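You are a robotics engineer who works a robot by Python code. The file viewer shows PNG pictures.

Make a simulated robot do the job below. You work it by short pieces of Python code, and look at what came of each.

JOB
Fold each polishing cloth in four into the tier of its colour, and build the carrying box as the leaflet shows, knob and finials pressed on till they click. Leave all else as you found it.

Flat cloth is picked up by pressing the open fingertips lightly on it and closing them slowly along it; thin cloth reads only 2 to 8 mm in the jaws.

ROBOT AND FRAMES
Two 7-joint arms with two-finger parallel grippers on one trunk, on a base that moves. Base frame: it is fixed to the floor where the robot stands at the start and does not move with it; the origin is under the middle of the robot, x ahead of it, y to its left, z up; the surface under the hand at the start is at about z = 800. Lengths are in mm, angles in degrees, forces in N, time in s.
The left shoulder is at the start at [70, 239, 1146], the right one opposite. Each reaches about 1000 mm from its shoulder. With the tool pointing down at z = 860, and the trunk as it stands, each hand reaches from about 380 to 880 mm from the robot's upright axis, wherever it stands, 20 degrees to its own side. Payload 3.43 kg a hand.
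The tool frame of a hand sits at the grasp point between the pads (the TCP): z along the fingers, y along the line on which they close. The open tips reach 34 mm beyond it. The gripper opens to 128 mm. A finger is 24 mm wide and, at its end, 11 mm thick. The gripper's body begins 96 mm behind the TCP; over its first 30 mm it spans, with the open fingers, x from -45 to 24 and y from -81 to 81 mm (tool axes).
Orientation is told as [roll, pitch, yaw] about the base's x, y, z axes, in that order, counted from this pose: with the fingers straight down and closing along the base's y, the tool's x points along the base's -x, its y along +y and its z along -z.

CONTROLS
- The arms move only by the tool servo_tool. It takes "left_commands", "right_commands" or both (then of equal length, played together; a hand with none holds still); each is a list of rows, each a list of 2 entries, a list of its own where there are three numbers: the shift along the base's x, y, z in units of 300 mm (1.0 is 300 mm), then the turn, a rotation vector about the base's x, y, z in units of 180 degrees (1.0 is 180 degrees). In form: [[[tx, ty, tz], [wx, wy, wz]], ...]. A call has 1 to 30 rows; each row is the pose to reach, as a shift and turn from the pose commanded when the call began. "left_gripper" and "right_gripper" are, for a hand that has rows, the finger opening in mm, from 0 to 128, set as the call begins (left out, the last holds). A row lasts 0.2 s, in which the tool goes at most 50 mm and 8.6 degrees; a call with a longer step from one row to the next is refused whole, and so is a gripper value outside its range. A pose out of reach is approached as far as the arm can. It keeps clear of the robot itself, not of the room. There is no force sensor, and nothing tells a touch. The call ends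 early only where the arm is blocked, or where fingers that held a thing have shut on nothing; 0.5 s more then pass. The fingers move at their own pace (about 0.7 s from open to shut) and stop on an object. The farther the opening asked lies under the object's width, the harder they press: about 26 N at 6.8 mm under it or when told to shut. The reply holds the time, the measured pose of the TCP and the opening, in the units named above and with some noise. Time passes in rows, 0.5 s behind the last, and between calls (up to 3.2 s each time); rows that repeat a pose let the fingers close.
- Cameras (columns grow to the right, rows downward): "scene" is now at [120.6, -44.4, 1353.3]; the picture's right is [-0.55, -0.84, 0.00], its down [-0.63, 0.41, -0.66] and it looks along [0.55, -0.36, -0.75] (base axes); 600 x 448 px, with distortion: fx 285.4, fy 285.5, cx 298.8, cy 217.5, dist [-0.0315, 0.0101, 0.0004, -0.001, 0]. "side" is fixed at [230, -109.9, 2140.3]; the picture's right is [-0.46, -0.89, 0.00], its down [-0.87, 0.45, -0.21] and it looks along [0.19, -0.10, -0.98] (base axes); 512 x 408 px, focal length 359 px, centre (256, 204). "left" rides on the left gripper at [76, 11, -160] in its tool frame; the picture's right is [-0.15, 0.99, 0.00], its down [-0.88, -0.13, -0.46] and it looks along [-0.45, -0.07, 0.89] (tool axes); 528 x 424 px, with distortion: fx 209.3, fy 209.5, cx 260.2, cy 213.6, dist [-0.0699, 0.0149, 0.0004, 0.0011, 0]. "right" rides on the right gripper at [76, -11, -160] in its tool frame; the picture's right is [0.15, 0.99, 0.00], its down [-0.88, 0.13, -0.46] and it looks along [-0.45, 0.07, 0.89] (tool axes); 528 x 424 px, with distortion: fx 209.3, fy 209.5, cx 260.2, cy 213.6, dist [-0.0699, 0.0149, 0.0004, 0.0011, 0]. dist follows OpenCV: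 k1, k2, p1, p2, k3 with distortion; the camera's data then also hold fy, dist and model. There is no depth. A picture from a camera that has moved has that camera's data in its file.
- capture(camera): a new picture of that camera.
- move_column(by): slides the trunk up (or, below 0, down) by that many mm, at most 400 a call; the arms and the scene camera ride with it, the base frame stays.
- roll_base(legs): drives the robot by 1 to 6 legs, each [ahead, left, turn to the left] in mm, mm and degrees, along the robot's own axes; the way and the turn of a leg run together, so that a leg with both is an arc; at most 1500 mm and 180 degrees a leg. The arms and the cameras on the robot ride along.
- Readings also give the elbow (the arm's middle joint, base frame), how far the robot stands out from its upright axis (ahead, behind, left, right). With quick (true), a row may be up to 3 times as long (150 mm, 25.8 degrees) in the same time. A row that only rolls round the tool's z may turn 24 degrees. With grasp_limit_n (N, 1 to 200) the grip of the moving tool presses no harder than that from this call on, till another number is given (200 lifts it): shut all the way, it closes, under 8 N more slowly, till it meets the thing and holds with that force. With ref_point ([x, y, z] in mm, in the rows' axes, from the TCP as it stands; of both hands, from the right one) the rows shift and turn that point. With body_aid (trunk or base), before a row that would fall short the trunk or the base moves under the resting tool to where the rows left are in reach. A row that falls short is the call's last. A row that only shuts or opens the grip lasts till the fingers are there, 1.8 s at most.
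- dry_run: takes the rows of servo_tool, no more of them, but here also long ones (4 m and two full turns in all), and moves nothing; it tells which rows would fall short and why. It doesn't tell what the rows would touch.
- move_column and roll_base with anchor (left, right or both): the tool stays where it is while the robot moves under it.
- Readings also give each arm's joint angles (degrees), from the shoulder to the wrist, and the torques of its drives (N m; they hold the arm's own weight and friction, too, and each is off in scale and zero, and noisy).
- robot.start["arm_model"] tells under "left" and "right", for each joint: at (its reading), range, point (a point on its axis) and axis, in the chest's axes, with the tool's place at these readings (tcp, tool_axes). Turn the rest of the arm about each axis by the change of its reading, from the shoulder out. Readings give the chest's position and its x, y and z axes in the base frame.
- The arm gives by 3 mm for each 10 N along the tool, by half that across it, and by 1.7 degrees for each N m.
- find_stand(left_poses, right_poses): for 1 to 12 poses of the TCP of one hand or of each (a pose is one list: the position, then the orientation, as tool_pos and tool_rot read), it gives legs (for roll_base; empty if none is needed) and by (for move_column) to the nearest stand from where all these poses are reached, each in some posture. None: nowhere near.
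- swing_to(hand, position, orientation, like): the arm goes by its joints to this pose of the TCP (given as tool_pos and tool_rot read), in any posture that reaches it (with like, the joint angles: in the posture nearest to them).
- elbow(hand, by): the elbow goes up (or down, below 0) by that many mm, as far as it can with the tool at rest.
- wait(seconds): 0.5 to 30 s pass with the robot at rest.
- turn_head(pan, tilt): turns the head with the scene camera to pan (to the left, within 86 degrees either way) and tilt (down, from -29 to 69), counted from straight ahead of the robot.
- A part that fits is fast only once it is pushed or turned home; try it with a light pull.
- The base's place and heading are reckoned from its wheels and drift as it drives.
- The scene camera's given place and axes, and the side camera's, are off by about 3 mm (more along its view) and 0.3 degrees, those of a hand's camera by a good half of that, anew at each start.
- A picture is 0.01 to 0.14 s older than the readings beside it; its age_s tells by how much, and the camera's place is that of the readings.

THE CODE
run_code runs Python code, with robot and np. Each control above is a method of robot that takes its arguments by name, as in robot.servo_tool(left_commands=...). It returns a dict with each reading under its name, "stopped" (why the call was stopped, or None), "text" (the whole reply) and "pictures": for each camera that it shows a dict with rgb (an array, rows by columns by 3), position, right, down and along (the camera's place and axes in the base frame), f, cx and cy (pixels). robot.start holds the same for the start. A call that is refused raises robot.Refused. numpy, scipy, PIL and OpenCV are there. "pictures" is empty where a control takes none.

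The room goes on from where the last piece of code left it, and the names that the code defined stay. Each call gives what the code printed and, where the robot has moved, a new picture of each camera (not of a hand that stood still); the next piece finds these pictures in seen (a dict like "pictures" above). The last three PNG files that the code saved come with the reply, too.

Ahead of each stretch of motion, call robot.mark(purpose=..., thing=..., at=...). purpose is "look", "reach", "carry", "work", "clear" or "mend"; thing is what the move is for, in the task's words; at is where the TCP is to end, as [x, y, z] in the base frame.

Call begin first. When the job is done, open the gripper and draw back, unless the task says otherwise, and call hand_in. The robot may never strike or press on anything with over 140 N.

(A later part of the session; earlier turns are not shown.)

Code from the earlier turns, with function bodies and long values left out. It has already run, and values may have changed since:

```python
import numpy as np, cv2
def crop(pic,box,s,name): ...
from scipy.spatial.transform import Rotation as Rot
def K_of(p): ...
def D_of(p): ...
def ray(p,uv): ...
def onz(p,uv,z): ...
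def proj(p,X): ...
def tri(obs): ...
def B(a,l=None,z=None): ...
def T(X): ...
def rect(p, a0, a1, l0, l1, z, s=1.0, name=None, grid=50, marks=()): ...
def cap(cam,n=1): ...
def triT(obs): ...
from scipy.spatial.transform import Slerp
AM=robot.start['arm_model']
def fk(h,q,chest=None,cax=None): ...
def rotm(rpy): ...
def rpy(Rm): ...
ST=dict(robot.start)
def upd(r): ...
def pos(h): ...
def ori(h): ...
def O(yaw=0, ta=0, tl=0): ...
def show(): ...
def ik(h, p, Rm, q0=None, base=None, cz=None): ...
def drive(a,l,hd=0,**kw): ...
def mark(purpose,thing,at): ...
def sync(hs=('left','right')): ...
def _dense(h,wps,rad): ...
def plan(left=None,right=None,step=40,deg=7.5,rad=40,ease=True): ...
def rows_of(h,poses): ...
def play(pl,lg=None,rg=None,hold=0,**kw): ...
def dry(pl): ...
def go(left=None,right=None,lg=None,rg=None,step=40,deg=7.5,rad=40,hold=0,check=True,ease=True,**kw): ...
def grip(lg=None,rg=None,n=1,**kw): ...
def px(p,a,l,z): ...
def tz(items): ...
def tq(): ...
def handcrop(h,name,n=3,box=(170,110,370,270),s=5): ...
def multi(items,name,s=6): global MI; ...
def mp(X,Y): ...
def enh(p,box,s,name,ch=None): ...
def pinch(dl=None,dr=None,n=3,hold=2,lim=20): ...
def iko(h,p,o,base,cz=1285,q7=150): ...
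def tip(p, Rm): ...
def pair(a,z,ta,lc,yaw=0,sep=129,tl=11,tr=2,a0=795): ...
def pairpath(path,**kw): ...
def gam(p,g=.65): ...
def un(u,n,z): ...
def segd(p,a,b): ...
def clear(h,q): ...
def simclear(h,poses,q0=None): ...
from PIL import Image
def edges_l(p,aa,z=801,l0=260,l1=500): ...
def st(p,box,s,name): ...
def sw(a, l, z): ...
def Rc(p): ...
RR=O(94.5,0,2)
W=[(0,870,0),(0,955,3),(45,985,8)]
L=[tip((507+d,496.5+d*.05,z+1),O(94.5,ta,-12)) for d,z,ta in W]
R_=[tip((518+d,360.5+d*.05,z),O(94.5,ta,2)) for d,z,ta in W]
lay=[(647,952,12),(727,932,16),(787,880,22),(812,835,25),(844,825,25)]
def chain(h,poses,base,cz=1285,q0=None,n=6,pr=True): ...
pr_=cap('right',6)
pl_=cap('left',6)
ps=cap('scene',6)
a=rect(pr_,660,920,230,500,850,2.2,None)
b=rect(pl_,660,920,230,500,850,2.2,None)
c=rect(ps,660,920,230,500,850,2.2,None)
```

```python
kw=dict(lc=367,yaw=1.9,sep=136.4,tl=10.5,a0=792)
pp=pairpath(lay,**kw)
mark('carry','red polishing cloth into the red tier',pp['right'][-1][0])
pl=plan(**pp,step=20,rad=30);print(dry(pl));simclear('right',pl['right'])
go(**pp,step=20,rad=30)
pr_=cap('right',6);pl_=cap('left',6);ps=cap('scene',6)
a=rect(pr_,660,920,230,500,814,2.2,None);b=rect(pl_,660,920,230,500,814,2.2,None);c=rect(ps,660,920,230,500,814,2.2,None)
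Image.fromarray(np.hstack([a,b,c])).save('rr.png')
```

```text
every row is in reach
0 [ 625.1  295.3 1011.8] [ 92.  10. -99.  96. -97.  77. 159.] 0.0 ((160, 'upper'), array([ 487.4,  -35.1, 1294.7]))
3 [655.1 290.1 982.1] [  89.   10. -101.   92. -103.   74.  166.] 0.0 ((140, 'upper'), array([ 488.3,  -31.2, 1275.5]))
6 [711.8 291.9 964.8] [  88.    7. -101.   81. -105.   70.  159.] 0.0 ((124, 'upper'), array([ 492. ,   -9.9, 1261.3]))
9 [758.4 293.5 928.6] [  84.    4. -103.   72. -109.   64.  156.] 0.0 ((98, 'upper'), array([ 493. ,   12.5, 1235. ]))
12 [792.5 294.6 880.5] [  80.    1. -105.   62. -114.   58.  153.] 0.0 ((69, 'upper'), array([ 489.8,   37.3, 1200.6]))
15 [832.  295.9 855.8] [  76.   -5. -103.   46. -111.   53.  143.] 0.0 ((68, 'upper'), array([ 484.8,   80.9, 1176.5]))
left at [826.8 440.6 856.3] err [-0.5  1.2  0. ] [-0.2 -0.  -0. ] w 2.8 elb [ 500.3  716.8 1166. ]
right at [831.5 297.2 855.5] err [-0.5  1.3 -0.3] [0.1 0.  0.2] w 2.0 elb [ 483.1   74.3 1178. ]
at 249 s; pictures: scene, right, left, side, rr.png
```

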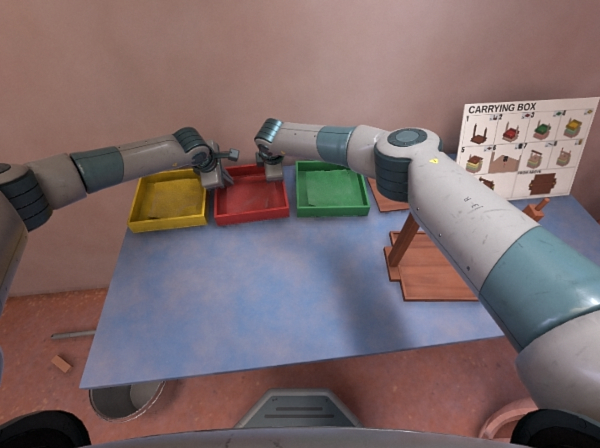

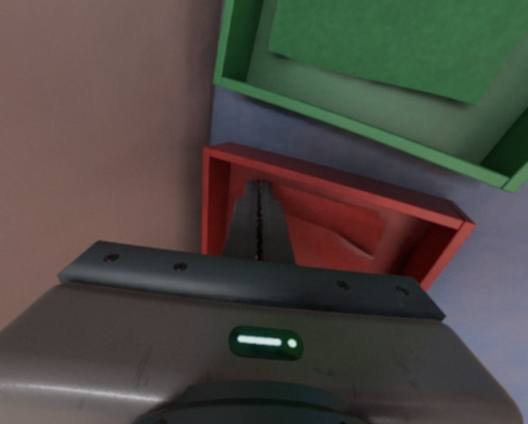

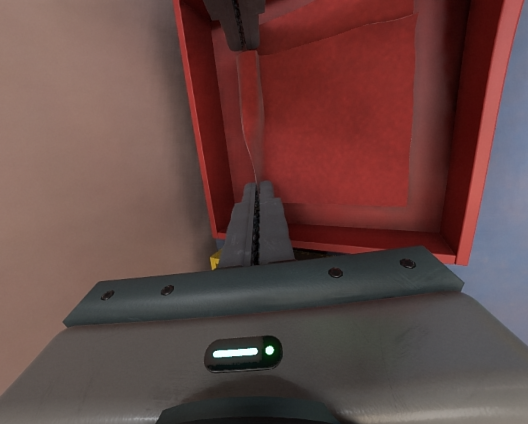

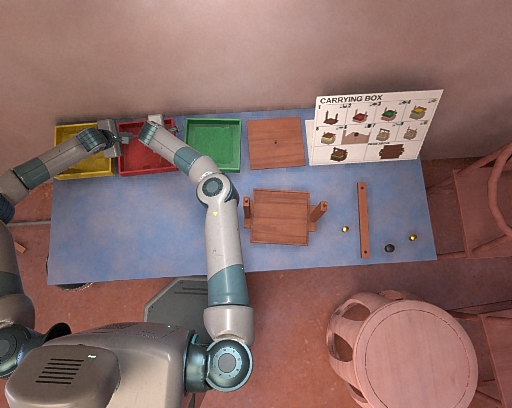

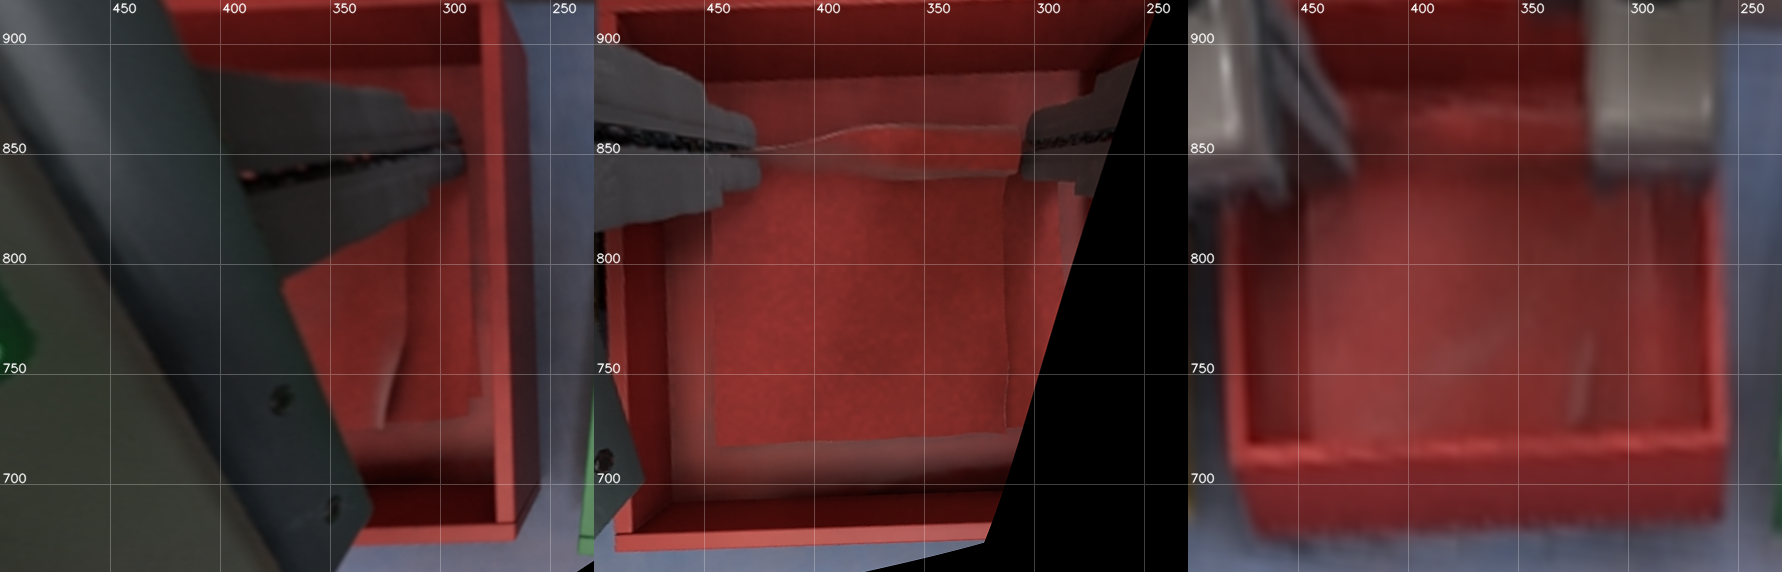

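```python
ql0=np.array(ST['left_joint angles']);qr0=np.array(ST['right_joint angles'])
def test(base,cz=1285):
    print('BASE',base,cz)
    chain('left',[((693,364,858),O(92)),((690,610,858),O(91)),((678,124,858),O(84)),((330,60,930),O(83)),((265,-92,930),O(83)),((388,-107,865),O(83)),((388,-107,1140),O(83))],base,cz,q0=ql0,n=3)
    chain('right',[((760,-120,1010),O(90)),((785,-120,850),O(90)),((490,-120,1130),O(83)),((490,-120,990),O(83))],base,cz,q0=qr0,n=3)
    chain('right',[((347,-515,835),O(90)),((380,-600,835),O(90)),((467,-435,835),O(0)),((490,-124,1090),O(83)),((506,-3,1090),O(83))],base,cz,q0=qr0,n=3)
for b in [(-10,80,0),(-10,80,-8),(0,40,0)]: test(b)
```

```text
BASE (-10, 80, 0) 1285
   left [693 364 858] [ 74.  35. -92.  71. -99.  76. -50.] 0.0 elb [ 417.  538. 1182.] wr [ 693.  364. 1094.]
   left [690 610 858] [ 72.  46. -88.  52. -93.  74. -84.] 0.0 elb [ 366.  608. 1190.] wr [ 690.  610. 1094.]
   left [678 124 858] [  74.   12.  -92.   67. -103.   79.  -40.] 0.0 elb [ 469.  380. 1165.] wr [ 678.  124. 1094.]
   left [330  60 930] [  71.   11.  -95.  130. -110.   96.   22.] 0.0 elb [ 463.  370. 1144.] wr [ 330.   60. 1166.]
   left [265 -92 930] [  68.  -13.  -96.  114. -110.   98.   30.] 0.0 elb [ 440.  195. 1128.] wr [ 265.  -92. 1166.]
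   left [ 388 -107  865] [  67.   -8.  -97.   95. -112.   89.    8.] 0.0 elb [ 447.  225. 1122.] wr [ 388. -107. 1101.]
   left [ 388 -107 1140] [ 89. -11. -75. 100. -88. 106.  14.] 0.0 elb [ 475.  207. 1285.] wr [ 388. -107. 1376.]
   right [ 760 -120 1010] [ 89.  22. -95.  58. -88.  85. 126.] 0.0 elb [ 469. -290. 1276.] wr [ 760. -120. 1246.]
   right [ 785 -120  850] [ 76.  12. -96.  33. -90.  74. 112.] 0.0 elb [ 474. -212. 1180.] wr [ 785. -120. 1086.]
   right [ 490 -120 1130] [ 117.   43. -112.  121.  -74.   78.  170.] 0.1 elb [ 363. -427. 1429.] wr [ 490. -120. 1366.]
   right [ 490 -120  990] [ 121.   29. -145.  121.  -79.   44.  170.] 7.8 elb [ 404. -346. 1464.] wr [ 498. -123. 1228.]
   right [ 347 -515  835] [  71.   91. -108.  108. -103.   55.  112.] 0.0 elb [  82. -587. 1268.] wr [ 347. -515. 1071.]
   right [ 380 -600  835] [  72.   88. -107.   91.  -91.   55.   94.] 0.0 elb [ 102. -585. 1263.] wr [ 380. -600. 1071.]
   right [ 467 -435  835] [   9.   31.   15.  101. -150.  113.  170.] 27.8 elb [ 149. -385.  932.] wr [ 458. -446. 1054.]
   right [ 490 -124 1090] [ 70.  42. -57. 121. -92. 113. 170.] 14.5 elb [ 385. -423. 1190.] wr [ 499. -133. 1324.]
   right [ 506   -3 1090] [ 72.  26. -61. 110. -97. 113. 170.] 46.4 elb [ 446. -318. 1181.] wr [ 540.  -23. 1318.]
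BASE (-10, 80, -8) 1285
   left [693 364 858] [ 73.  47. -92.  80. -99.  74. -46.] 0.0 elb [ 433.  556. 1193.] wr [ 693.  364. 1094.]
   left [690 610 858] [ 70.  60. -90.  61. -91.  71. -80.] 0.0 elb [ 371.  627. 1204.] wr [ 690.  610. 1094.]
   left [678 124 858] [  74.   24.  -92.   77. -103.   78.  -34.] 0.0 elb [ 498.  400. 1171.] wr [ 678.  124. 1094.]
   left [330  60 930] [  70.   18.  -95.  135. -110.   96.   28.] 0.0 elb [ 497.  353. 1145.] wr [ 330.   60. 1166.]
   left [265 -92 930] [  68.   -7.  -95.  119. -110.   98.   36.] 0.0 elb [ 470.  174. 1128.] wr [ 265.  -92. 1166.]
   left [ 388 -107  865] [  68.   -1.  -96.  101. -113.   89.   14.] 0.0 elb [ 480.  218. 1122.] wr [ 388. -107. 1101.]
   left [ 388 -107 1140] [ 89.  -3. -75. 106. -86. 104.  20.] 0.0 elb [ 508.  197. 1290.] wr [ 388. -107. 1376.]
   right [ 760 -120 1010] [ 87.   8. -92.  44. -90.  86. 118.] 0.0 elb [ 448. -249. 1267.] wr [ 760. -120. 1246.]
   right [ 785 -120  850] [ 75.  -7. -94.  10. -91.  74.  99.] 13.9 elb [ 441. -140. 1176.] wr [ 768. -121. 1089.]
   right [ 490 -120 1130] [100.  35. -90. 115. -80.  92. 170.] 0.0 elb [ 358. -431. 1349.] wr [ 490. -120. 1366.]
   right [ 490 -120  990] [ 84.  35. -92. 116. -97.  87. 170.] 0.1 elb [ 361. -432. 1245.] wr [ 490. -120. 1226.]
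   right [ 347 -515  835] [  76.   80. -110.  105. -102.   59.  112.] 0.0 elb [  71. -591. 1250.] wr [ 347. -515. 1071.]
   right [ 380 -600  835] [  76.   77. -108.   88.  -92.   59.   94.] 0.0 elb [  91. -588. 1247.] wr [ 380. -600. 1071.]
   right [ 467 -435  835] [  19.   27.    4.   96. -152.  113.  170.] 24.3 elb [ 151. -383.  937.] wr [ 461. -445. 1056.]
   right [ 490 -124 1090] [ 74.  31. -62. 116. -94. 113. 170.] 0.0 elb [ 367. -411. 1197.] wr [ 490. -124. 1326.]
   right [ 506   -3 1090] [ 75.  15. -64. 105. -98. 113. 170.] 27.5 elb [ 421. -307. 1190.] wr [ 527.  -14. 1322.]
BASE (0, 40, 0) 1285
   left [693 364 858] [ 74.  39. -92.  73. -99.  75. -53.] 0.0 elb [ 410.  525. 1185.] wr [ 693.  364. 1094.]
   left [690 610 858] [ 72.  48. -88.  48. -91.  74. -89.] 0.0 elb [ 368.  577. 1190.] wr [ 690.  610. 1094.]
   left [678 124 858] [  73.   18.  -92.   73. -103.   79.  -39.] 0.0 elb [ 471.  382. 1166.] wr [ 678.  124. 1094.]
   left [330  60 930] [  70.   16.  -95.  135. -111.   97.   22.] 0.0 elb [ 465.  369. 1139.] wr [ 330.   60. 1166.]
   left [265 -92 930] [  66.   -9.  -96.  122. -111.  100.   33.] 0.0 elb [ 454.  184. 1117.] wr [ 265.  -92. 1166.]
   left [ 388 -107  865] [  67.   -3.  -97.  103. -114.   90.   10.] 0.0 elb [ 461.  223. 1114.] wr [ 388. -107. 1101.]
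   left [ 388 -107 1140] [ 88.  -7. -74. 108. -87. 106.  18.] 0.0 elb [ 493.  200. 1282.] wr [ 388. -107. 1376.]
   right [ 760 -120 1010] [ 89.  20. -96.  61. -88.  85. 131.] 0.0 elb [ 484. -314. 1277.] wr [ 760. -120. 1246.]
   right [ 785 -120  850] [ 76.  10. -97.  38. -91.  74. 118.] 0.0 elb [ 485. -243. 1182.] wr [ 785. -120. 1086.]
   right [ 490 -120 1130] [ 130.   32. -129.  122.  -67.   62.  170.] 0.1 elb [ 373. -401. 1514.] wr [ 490. -120. 1366.]
   right [ 490 -120  990] [ 122.   22. -145.  120.  -74.   41.  170.] 18.3 elb [ 428. -341. 1477.] wr [ 509. -125. 1230.]
   right [ 347 -515  835] [  71.   90. -109.  115. -108.   56.  120.] 0.0 elb [  95. -627. 1267.] wr [ 347. -515. 1071.]
   right [ 380 -600  835] [  72.   89. -107.   99.  -97.   55.  102.] 0.0 elb [ 104. -626. 1265.] wr [ 380. -600. 1071.]
   right [ 467 -435  835] [   6.   26.   16.  106. -153.  113.  170.] 43.2 elb [ 145. -394.  911.] wr [ 451. -449. 1043.]
   right [ 490 -124 1090] [ 70.  38. -58. 120. -93. 113. 170.] 35.8 elb [ 412. -437. 1182.] wr [ 513. -146. 1320.]
   right [ 506   -3 1090] [ 72.  21. -62. 107. -98. 113. 170.] 61.5 elb [ 467. -322. 1177.] wr [ 552.  -26. 1315.]
at 249 s; pictures: none, as the robot has not moved
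```

```python
pp=pairpath([(840,850,25),(809,905,20)],**kw)
L=pp['left']+[((735,415,950),O(91.9,6,-4)),((690,364,925),O(91.9))]
R_=pp['right']+[((770,170,1030),O(88,6,0)),((739,27,1050),O(83))]
mark('clear','red polishing cloth',pp['left'][-1][0])
pl=plan(left=L,right=R_,step=40,rad=30);print(dry(pl));simclear('right',pl['right'])
play(pl,lg=22,rg=22)
pr_=cap('right',8);pl_=cap('left',8);ps=cap('scene',8)
PICS={'r1':pr_,'l1':pl_,'s1':ps}
a=rect(pr_,660,920,230,500,814,2.2,None);b=rect(pl_,660,920,230,500,814,2.2,None);c=rect(ps,660,920,230,500,814,2.2,None)
Image.fromarray(np.hstack([a,b,c])).save('rr.png')
```

```text
every row is in reach
0 [828.3 295.8 876.9] [  78.   -3. -103.   50. -112.   55.  145.] 0.0 ((72, 'upper'), array([ 488.7,   68.3, 1190.1]))
3 [789.7 252.5 968.5] [  86.    5.  -99.   63. -101.   70.  144.] 0.0 ((116, 'upper'), array([ 494.3,    7.9, 1253.4]))
6 [ 767.2  156.9 1030.7] [ 91.  13. -96.  65. -90.  81. 137.] 0.0 ((161, 'upper'), array([ 482.1,  -54.5, 1291.6]))
9 [ 742.7   44.  1047.6] [ 93.  24. -96.  69. -87.  86. 133.] 0.0 ((155, 'body'), array([ 451.1, -131.2, 1301.4]))
10 [ 739.   27. 1050.] [ 93.  26. -96.  69. -86.  87. 132.] 0.0 ((151, 'body'), array([ 445.9, -140.8, 1302.6]))
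left at [689.3 364.3 925.9] err [-0.7  0.3  0.9] [0.2 0.  0.1] w 21.8 elb [ 533.9  662.8 1217. ]
right at [ 738.5   26.5 1050.2] err [-0.5 -0.5  0.2] [ 0.2 -0.   0.2] w 22.0 elb [ 442.  -147.2 1305. ]
at 252 s; pictures: scene, right, left, side, rr.png
```

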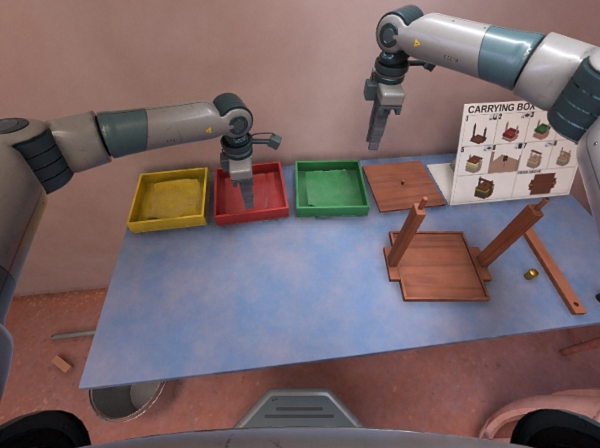

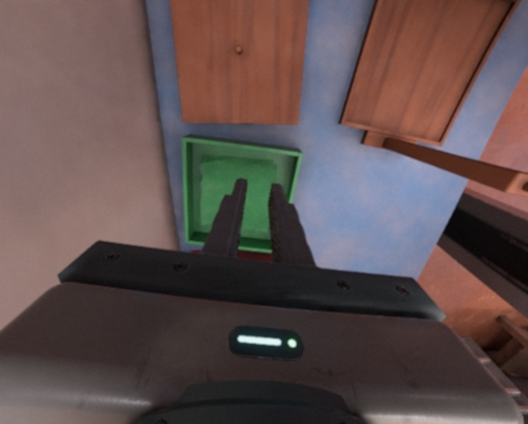

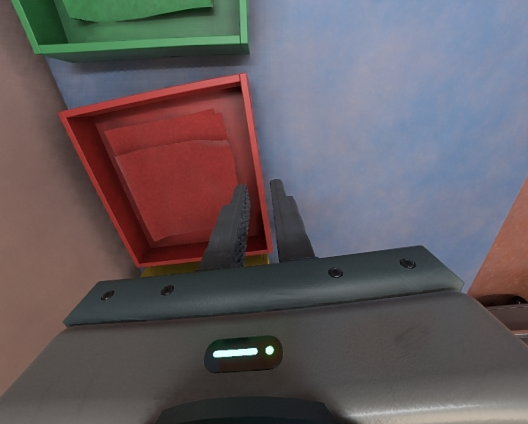

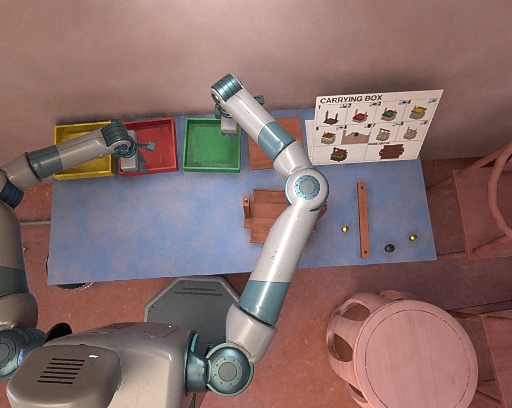

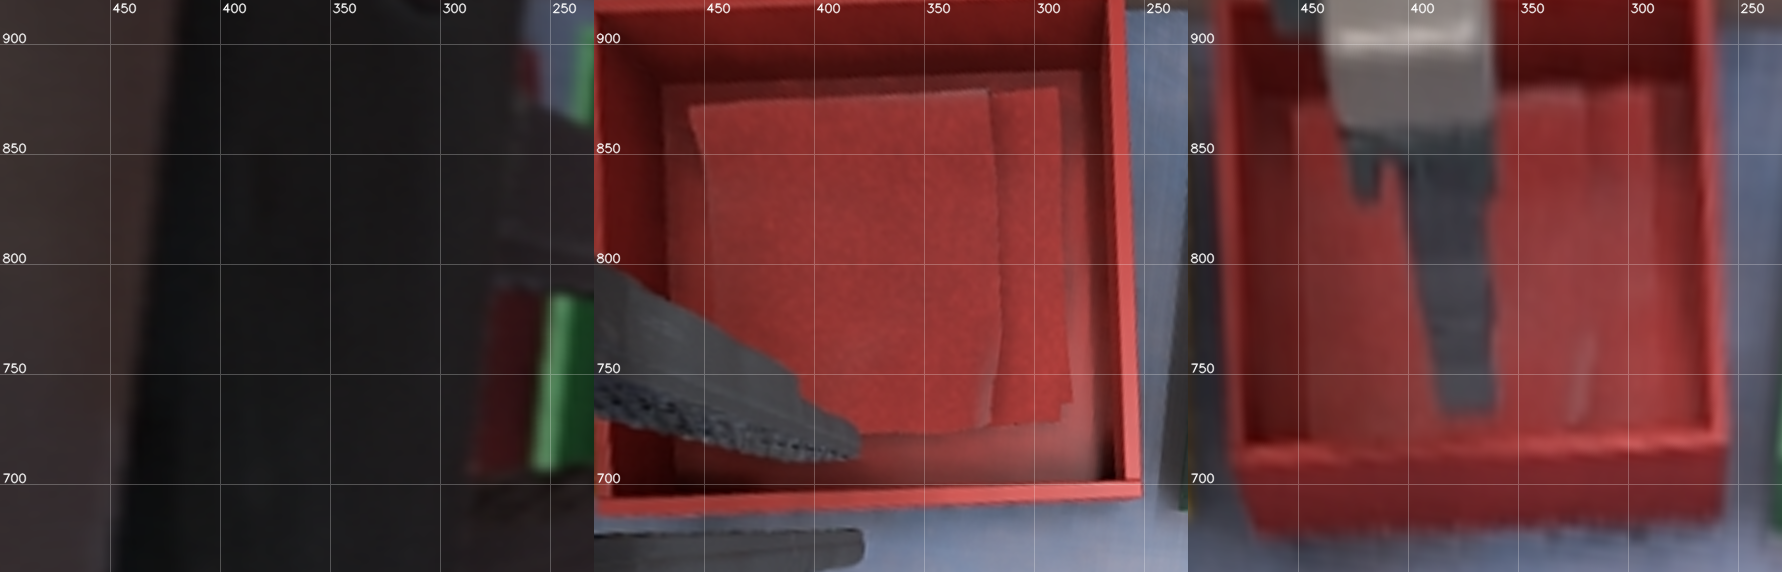

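```python
sd=cap('side',16);ps=cap('scene',16);pr_=cap('right',12)
Image.fromarray(sd['rgb']).crop((300,80,450,175)).resize((1500,950),Image.LANCZOS).save('a.png')
Image.fromarray(ps['rgb']).crop((375,180,575,320)).resize((1600,1120),Image.BICUBIC).save('b.png')
Image.fromarray(pr_['rgb']).crop((320,0,528,210)).resize((1248,1260),Image.BICUBIC).save('c.png')
```

```text
at 252 s; pictures: a.png, b.png, c.png
```

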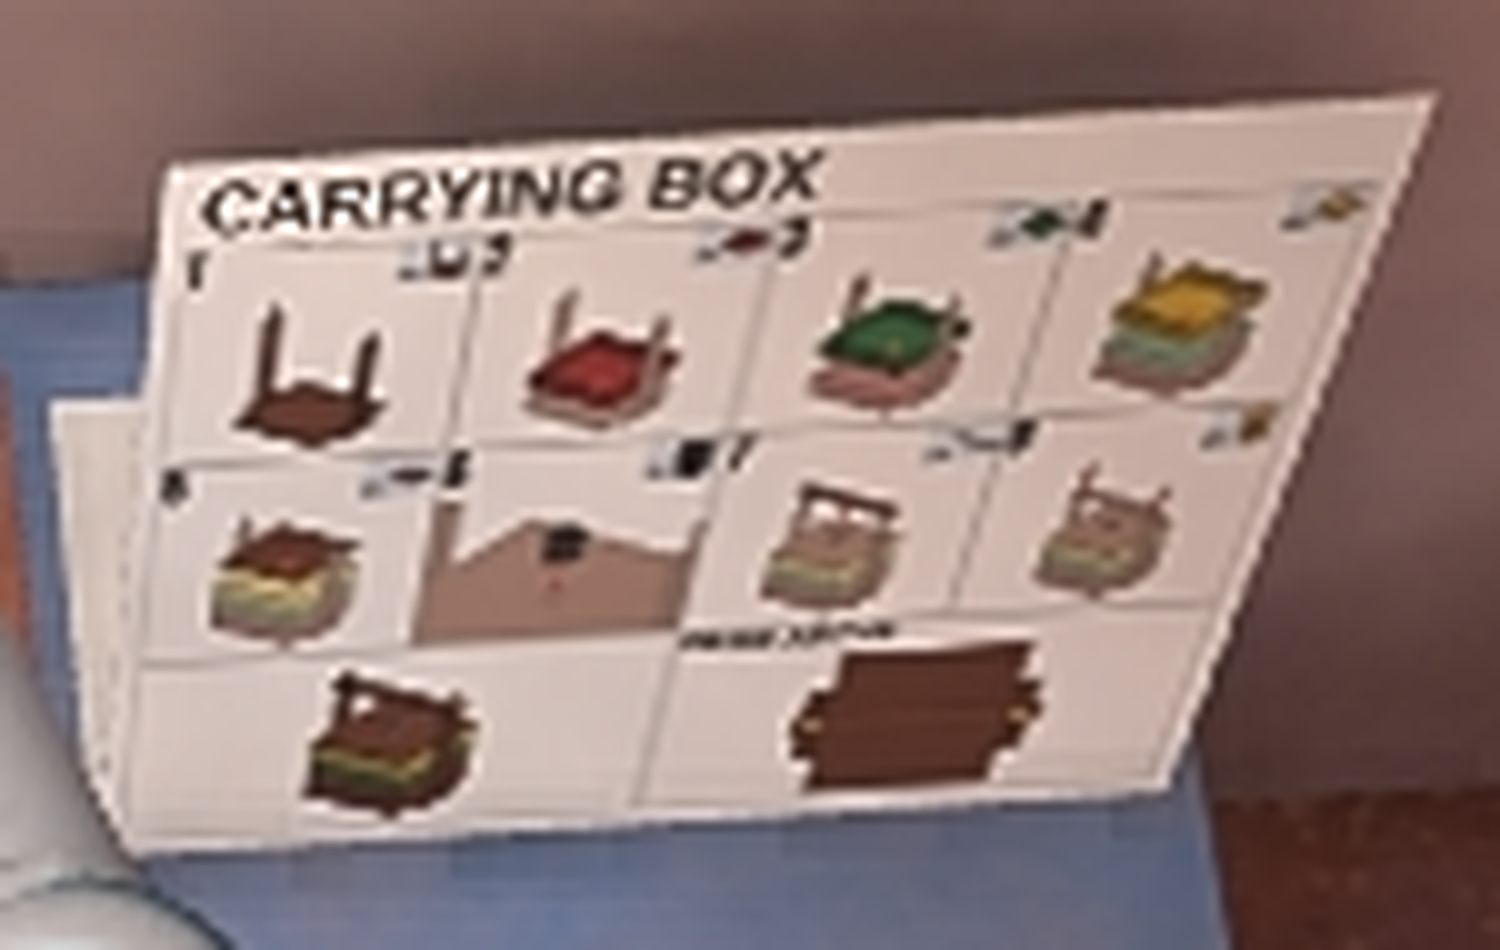

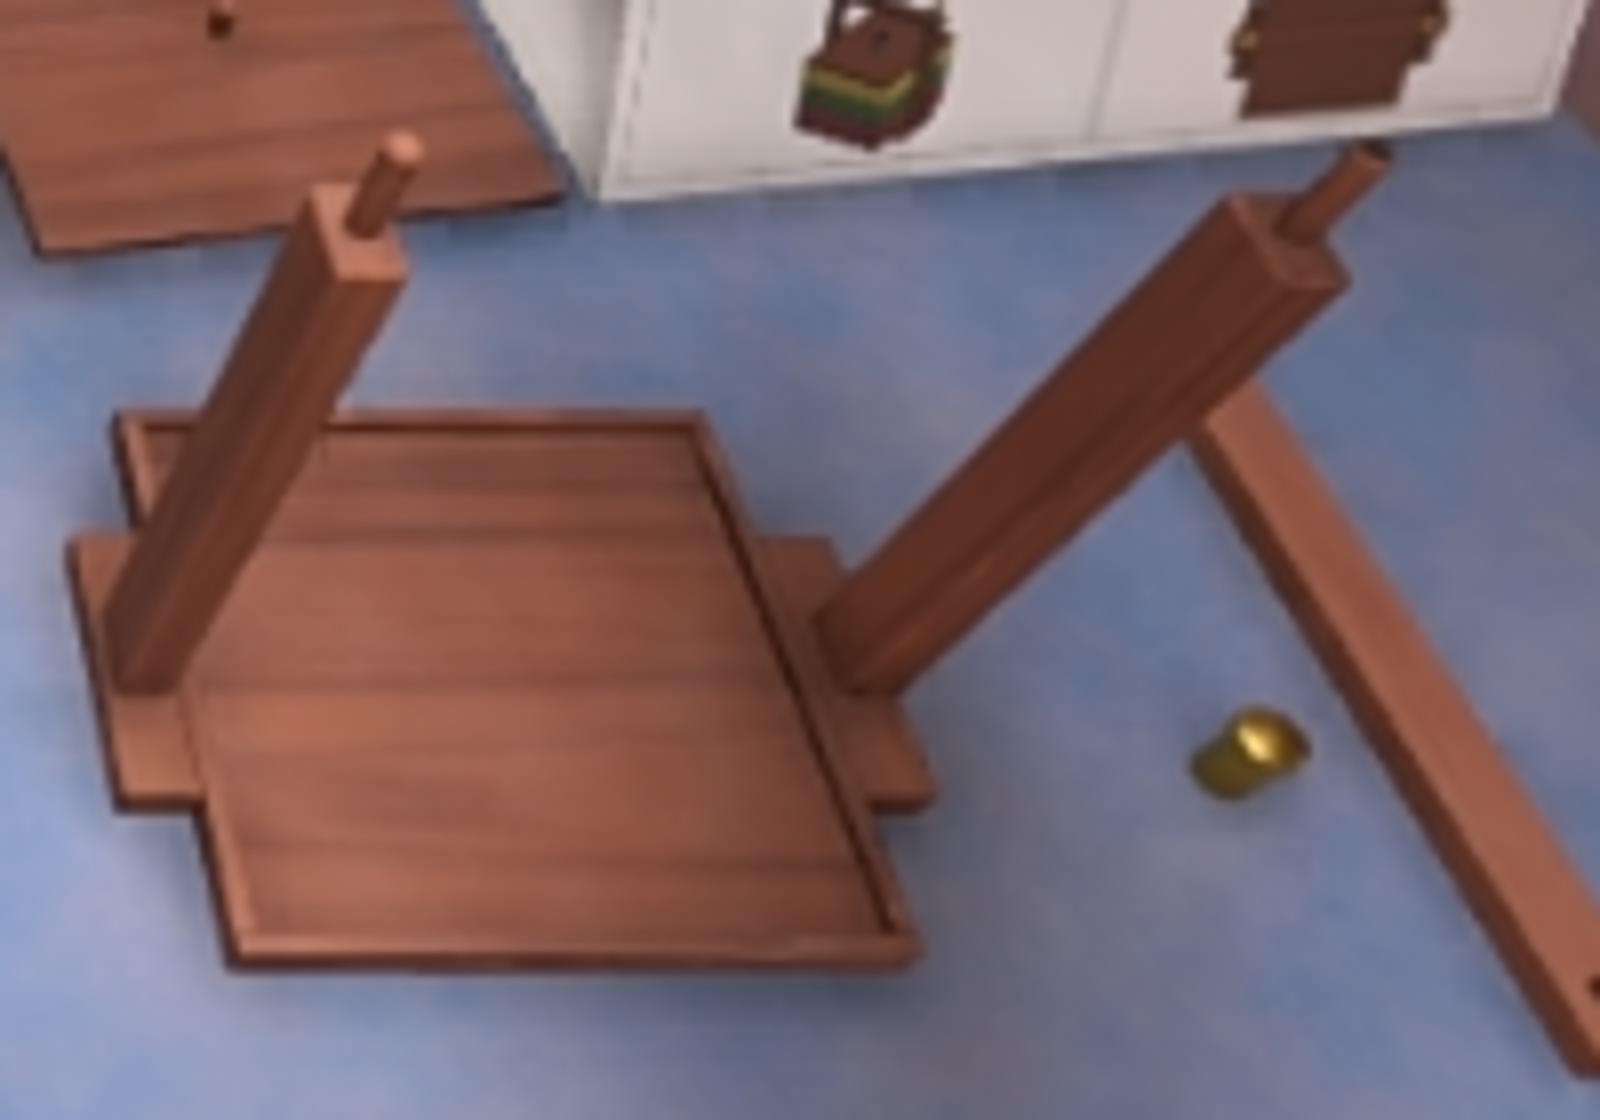

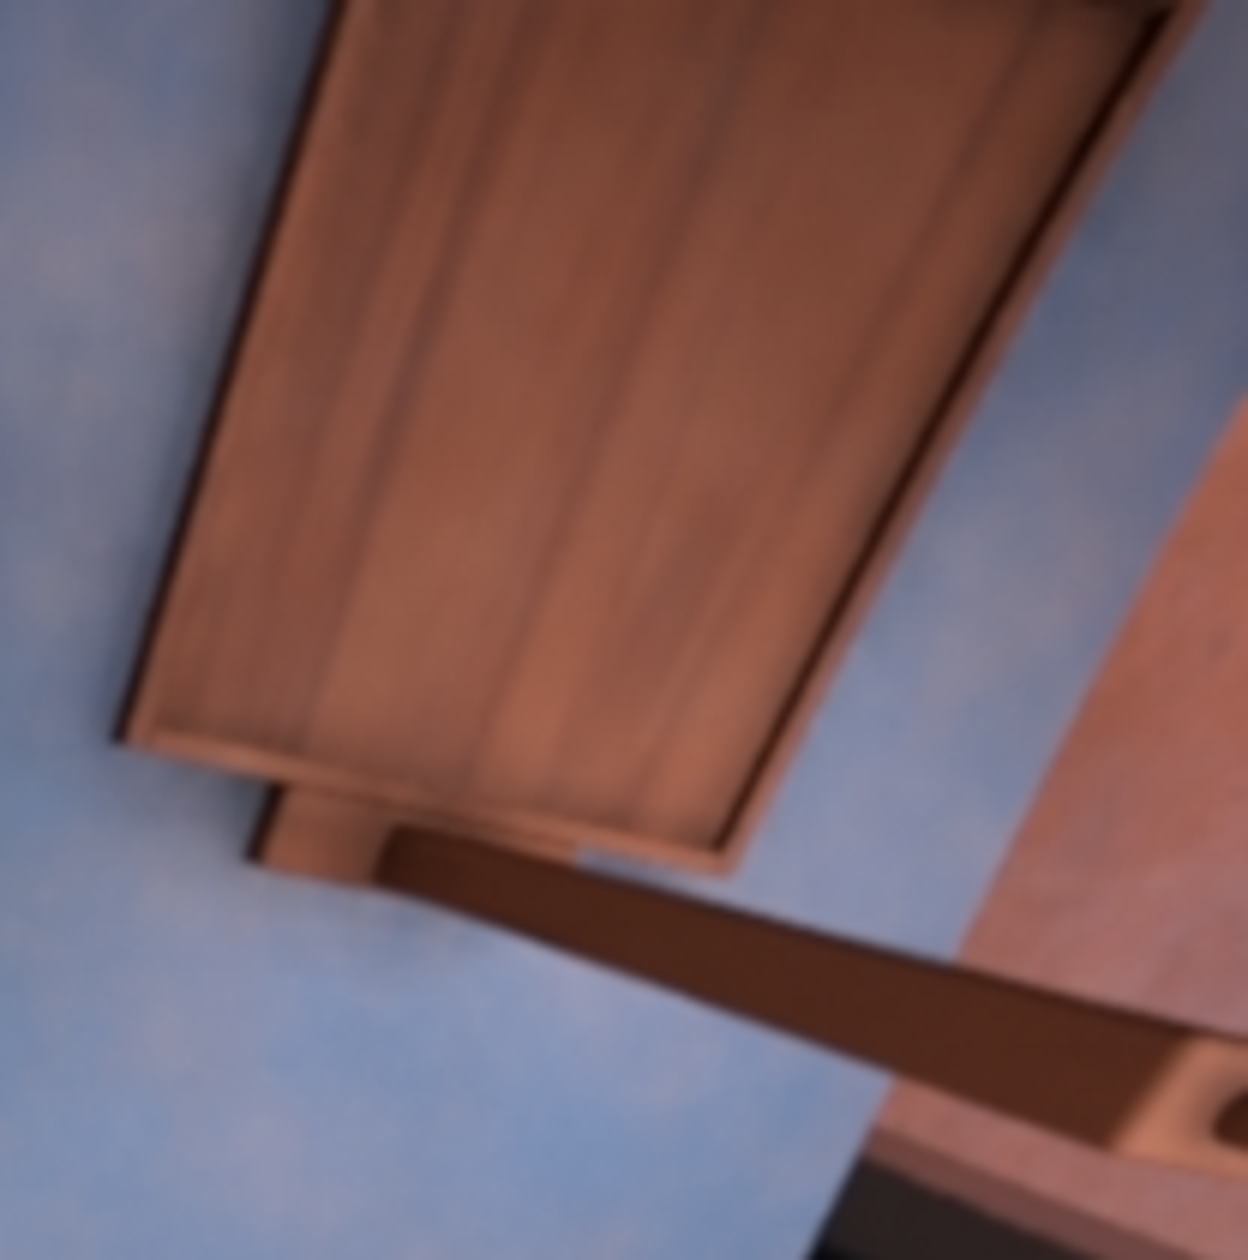

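```python
from scipy.ndimage import map_coordinates, gaussian_filter1d
from scipy.optimize import least_squares
CAL={c:np.zeros(6) for c in('left','right','scene','side')}   # shift (camera axes, mm), turn (deg)
def corr(p,d):
    q=dict(p);M=Rc(p)
    q['position']=np.array(p['position'],float)+np.array(d[:3])@M
    M2=Rot.from_rotvec(np.radians(d[3:])).as_matrix().T@M
    q['right'],q['down'],q['along']=M2
    return q
def pj(v,X,P=None):
    d=CAL[v['cam']] if P is None or ('c_'+v['cam']) not in P else P['c_'+v['cam']]
    X=np.array(X,float)
    if P is not None and v.get('st') in P:
        s=P[v['st']];X=(X-[600,100,0])@Rot.from_euler('z',s[2],degrees=True).as_matrix().T+[600+s[0],100+s[1],0]
    return proj(corr(v['p'],d),B(X))
def loc(pose,X):  # pose: a,l,yaw[,dz,roll(about a),pitch(about l)]
    X=np.array(X,float);pose=np.r_[pose,np.zeros(6-len(pose))]
    M=Rot.from_euler('z',pose[2],degrees=True).as_matrix()@Rot.from_rotvec(np.radians([pose[4],pose[5],0])).as_matrix()
    return X@M.T+[pose[0],pose[1],800+pose[3]]
def rectseg(hx,hy,z,k,cx=0,cy=0):
    c={'F':[(hx,-hy),(hx,hy)],'N':[(-hx,-hy),(-hx,hy)],'L':[(-hx,hy),(hx,hy)],'R':[(-hx,-hy),(hx,-hy)]}[k]
    return np.array([[c[0][0]+cx,c[0][1]+cy,z],[c[1][0]+cx,c[1][1]+cy,z]],float)
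def seg(P,obj,e):
    if obj in('red','green','yellow') or obj.startswith('t_'):
        hx,hy,t,zr,zb,zf=P['tier']
        s={'o':lambda:rectseg(hx,hy,zr,e[1]),'i':lambda:rectseg(hx-t,hy-t,zr,e[1]),'b':lambda:rectseg(hx,hy,zb,e[1]),'f':lambda:rectseg(hx-t,hy-t,zf,e[1]),
           'v':lambda:np.array([[hx*(1 if e[1]=='F' else -1),hy*(1 if e[2]=='L' else -1),z] for z in(zb,zr)])}[e[0]]()
    elif obj.startswith('frame'):
        hx,hy,t,zr,py,px_,pw,zs=P['fdim']
        if e[0] in 'oib': s=rectseg(hx-(t if e[0]=='i' else 0),hy-(t if e[0]=='i' else 0),0 if e[0]=='b' else zr,e[1])
        else:
            cy=py*(1 if e[1]=='l' else -1)
            if e[0]=='p': s=np.array([[px_*(1 if e[2]=='F' else -1),cy+pw*(1 if e[3]=='L' else -1),z] for z in(zr,zs)])
            else: s=rectseg(px_,pw,zs,e[2],0,cy)
    elif obj.startswith('lid'):
        hx,hy,zt,zb=P['ldim'];s=rectseg(hx,hy,zt if e[0]=='o' else zb,e[1])
    return loc(P[obj],s)
def measure(v,S,P,t0=.06,t1=.94,w=2.5,thr=5,n=None):
    ends=pj(v,S,P);Lp=np.linalg.norm(ends[1]-ends[0])*(t1-t0)
    if not np.isfinite(Lp): Lp=100
    n=n or int(np.clip(Lp/4,3,30));tt=np.linspace(t0,t1,n)[:,None]
    X=S[0]*(1-tt)+S[1]*tt;u=pj(v,X,P);u2=pj(v,X+(S[1]-S[0])*1e-3,P);tg=u2-u;tg/=np.linalg.norm(tg,axis=1)[:,None];nr=np.c_[-tg[:,1],tg[:,0]]
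    im=v.setdefault('f',v['p']['rgb'].astype(float));H,W=im.shape[:2];o=np.arange(-w-1.5,w+1.51,.25);out=[]
    for i in range(n):
        if not(np.all(np.isfinite(u[i])) and 4<u[i,0]<W-5 and 4<u[i,1]<H-5): continue
        if v.get('mask') is not None and v['mask'][int(u[i,1]),int(u[i,0])]: continue
        pts=u[i]+o[:,None,None]*nr[i]+np.linspace(-1.5,1.5,5)[None,:,None]*tg[i]
        pr=np.stack([map_coordinates(im[...,c],[pts[...,1],pts[...,0]],order=1,mode='nearest').mean(1) for c in range(3)],1)
        g=np.linalg.norm(gaussian_filter1d(pr,1.6,axis=0,order=1,mode='nearest'),axis=1)*4
        ks=[k for k in range(5,len(o)-5) if g[k]>=g[k-1] and g[k]>g[k+1] and g[k]>thr]
        if not ks: continue
        k=max(ks,key=lambda k:g[k]*np.exp(-(o[k]/(w*.9))**2))
        dk=.5*(g[k-1]-g[k+1])/(g[k-1]-2*g[k]+g[k+1]-1e-9)
        out.append((tt[i,0],u[i]+(o[k]+dk*.25)*nr[i],nr[i]))
    return out
def parse(e):
    if isinstance(e,tuple): return e
    return (e,.06,.94)
def fit(views,P,free,ws=(3,2,1.5),quiet=False):
    # free: {name: sigma array (0 = fixed)}
    P={k:np.array(x,float) for k,x in P.items()};P0={k:x.copy() for k,x in P.items()}
    idx=[(k,i,s) for k,sg in free.items() for i,s in enumerate(sg) if s>0]
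    def un_(x):
        Q={k:y.copy() for k,y in P.items()}
        for (k,i,s),xx in zip(idx,x):Q[k][i]=xx
        return Q
    for w in ws:
        M=[]
        for v in views:
            for obj,es in v['edges'].items():
                for e in es:
                    e,t0,t1=parse(e);m=measure(v,seg(P,obj,e),P,t0,t1,w=w)
                    if len(m)>=2:M.append((v,obj,e,np.array([a[0] for a in m])[:,None],np.array([a[1] for a in m]),np.array([a[2] for a in m])))
        def res(x,sep=False):
            Q=un_(x);r=[]
            for v,obj,e,tt,u,nr in M:
                S=seg(Q,obj,e);d=np.nan_to_num(((pj(v,S[0]*(1-tt)+S[1]*tt,Q)-u)*nr).sum(1))
                r.append(d if sep else np.sign(d)*np.sqrt(2*np.log1p((d/.5)**2))*.5/.35/np.sqrt(max(1,len(d)/4)))
            if sep:return r
            return np.r_[np.concatenate(r),[(xx-P0[k][i])/s for (k,i,s),xx in zip(idx,x)]]
        r=least_squares(res,[P[k][i] for k,i,s in idx],x_scale=[min(s,1) for k,i,s in idx],max_nfev=25);P=un_(r.x)
    cov=np.linalg.inv(r.jac.T@r.jac);sd_={k:np.zeros(len(P[k])) for k in free}
    for (k,i,s),c in zip(idx,np.sqrt(np.diag(cov))):sd_[k][i]=c
    for k in free:print(k,np.round(P[k],2).tolist(),'+-',np.round(sd_[k],2).tolist())
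    if not quiet:
        for v in views:print(v['name'],' '.join(f"{o}.{e}:{np.median(d):+.1f}({len(d)})" for (vv,o,e,*_),d in zip(M,res(r.x,True)) if vv is v))
    global LASTM;LASTM=M
    return P
def overlay(v,P,box,s,name=None,extra={}):
    x0,y0,x1,y1=box;im=np.array(Image.fromarray(v['p']['rgb']).crop(box).resize((int((x1-x0)*s),int((y1-y0)*s)),Image.BICUBIC))
    for obj,es in list(v['edges'].items())+list(extra.items()):
        for e in es:
            e,t0,t1=parse(e);S=seg(P,obj,e);tt=np.linspace(t0,t1,25)[:,None];u=(pj(v,S[0]*(1-tt)+S[1]*tt,P)-[x0,y0]+.5)*s-.5
            for q in u:
                if np.all(np.isfinite(q)) and abs(q).max()<1e4:cv2.circle(im,(int(round(q[0])),int(round(q[1]))),1,(0,255,255),-1)
    if name:Image.fromarray(im).save(name)
    return im
def polymask(shape,polys):
    m=np.zeros(shape,np.uint8)
    for q in polys:cv2.fillPoly(m,[np.array(q,np.int32)],1)
    return m
BODY={'left':[(55,330),(95,276),(428,240),(470,288),(528,320),(528,424),(0,424),(0,360)],'right':[(52,278),(98,235),(425,272),(452,322),(528,380),(528,424),(0,424),(0,310)]}
def handmask(p,h,w):
    Rm=np.array([[-0.15,0.99,0],[-0.88,-0.13,-0.46],[-0.45,-0.07,0.89]] if h=='left' else [[0.15,0.99,0],[-0.88,0.13,-0.46],[-0.45,0.07,0.89]])
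    q=dict(p);q['position']=np.array([76,11 if h=='left' else -11,-160.]);q['right'],q['down'],q['along']=Rm
    polys=[BODY[h]]
    for sgn in(1,-1):
        X=[(x,sgn*(w/2+y),z) for z,xx,yy in[(37,15,14),(-10,17,18),(-96,20,27)] for x in(-xx,xx) for y in(-2,yy)]
        polys.append(cv2.convexHull(np.round(proj(q,X)).astype(np.int32))[:,0])
    return polymask((424,528),polys)
def V(name,cam,p,edges,st=None,w=None,polys=()):
    m=handmask(p,cam,ST[cam+'_gripper_width'] if w is None else w) if cam in('left','right') else np.zeros(p['rgb'].shape[:2],np.uint8)
    if polys:m=m|polymask(m.shape,polys)
    return dict(name=name,cam=cam,p=p,edges=edges,st=st,mask=m)
PP=dict(tier=[102.5,107.5,6.5,50,6,11],red=[792,367,1.9],green=[779.5,115,-5.8],yellow=[795,614,1.2],frame=[490,-120,-7],fdim=[102.5,107.5,6.5,13,123,16,10,232],lid=[785,-120,-5],ldim=[102.5,107.5,12,6])
for c in CAL:PP['c_'+c]=CAL[c].copy()
PP={k:np.array(x,float) for k,x in PP.items()}
RIM=['oF','oN','oL','oR','iF','iN','iL','iR']
vl=V('l1','left',PICS['l1'],{'red':RIM,'green':['oL','iL','oN','iN','oF','bL']})
vr=V('r1','right',pr_,{'green':RIM,'frame':['oN','iN','oL','oF','bF','plFL','plNR'],'lid':['oL','oF','oN']})
vs=V('s1','scene',ps,{'green':RIM+['bN'],'yellow':RIM+['bN'],'red':['oN','bN','oL','oR'],'frame':['oN','bN','oF','oL','oR','iR','iF','plFL','plNR','prFL','prNR','slN','slL','srN','srL'],'lid':['oL','oF','oR','oN']})
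overlay(vl,PP,(0,0,300,290),4,'a.png');overlay(vr,PP,(160,0,528,270),3.5,'b.png');overlay(vs,PP,(280,140,570,320),5,'c.png')
```

```text
at 252 s; pictures: a.png, b.png, c.png
```

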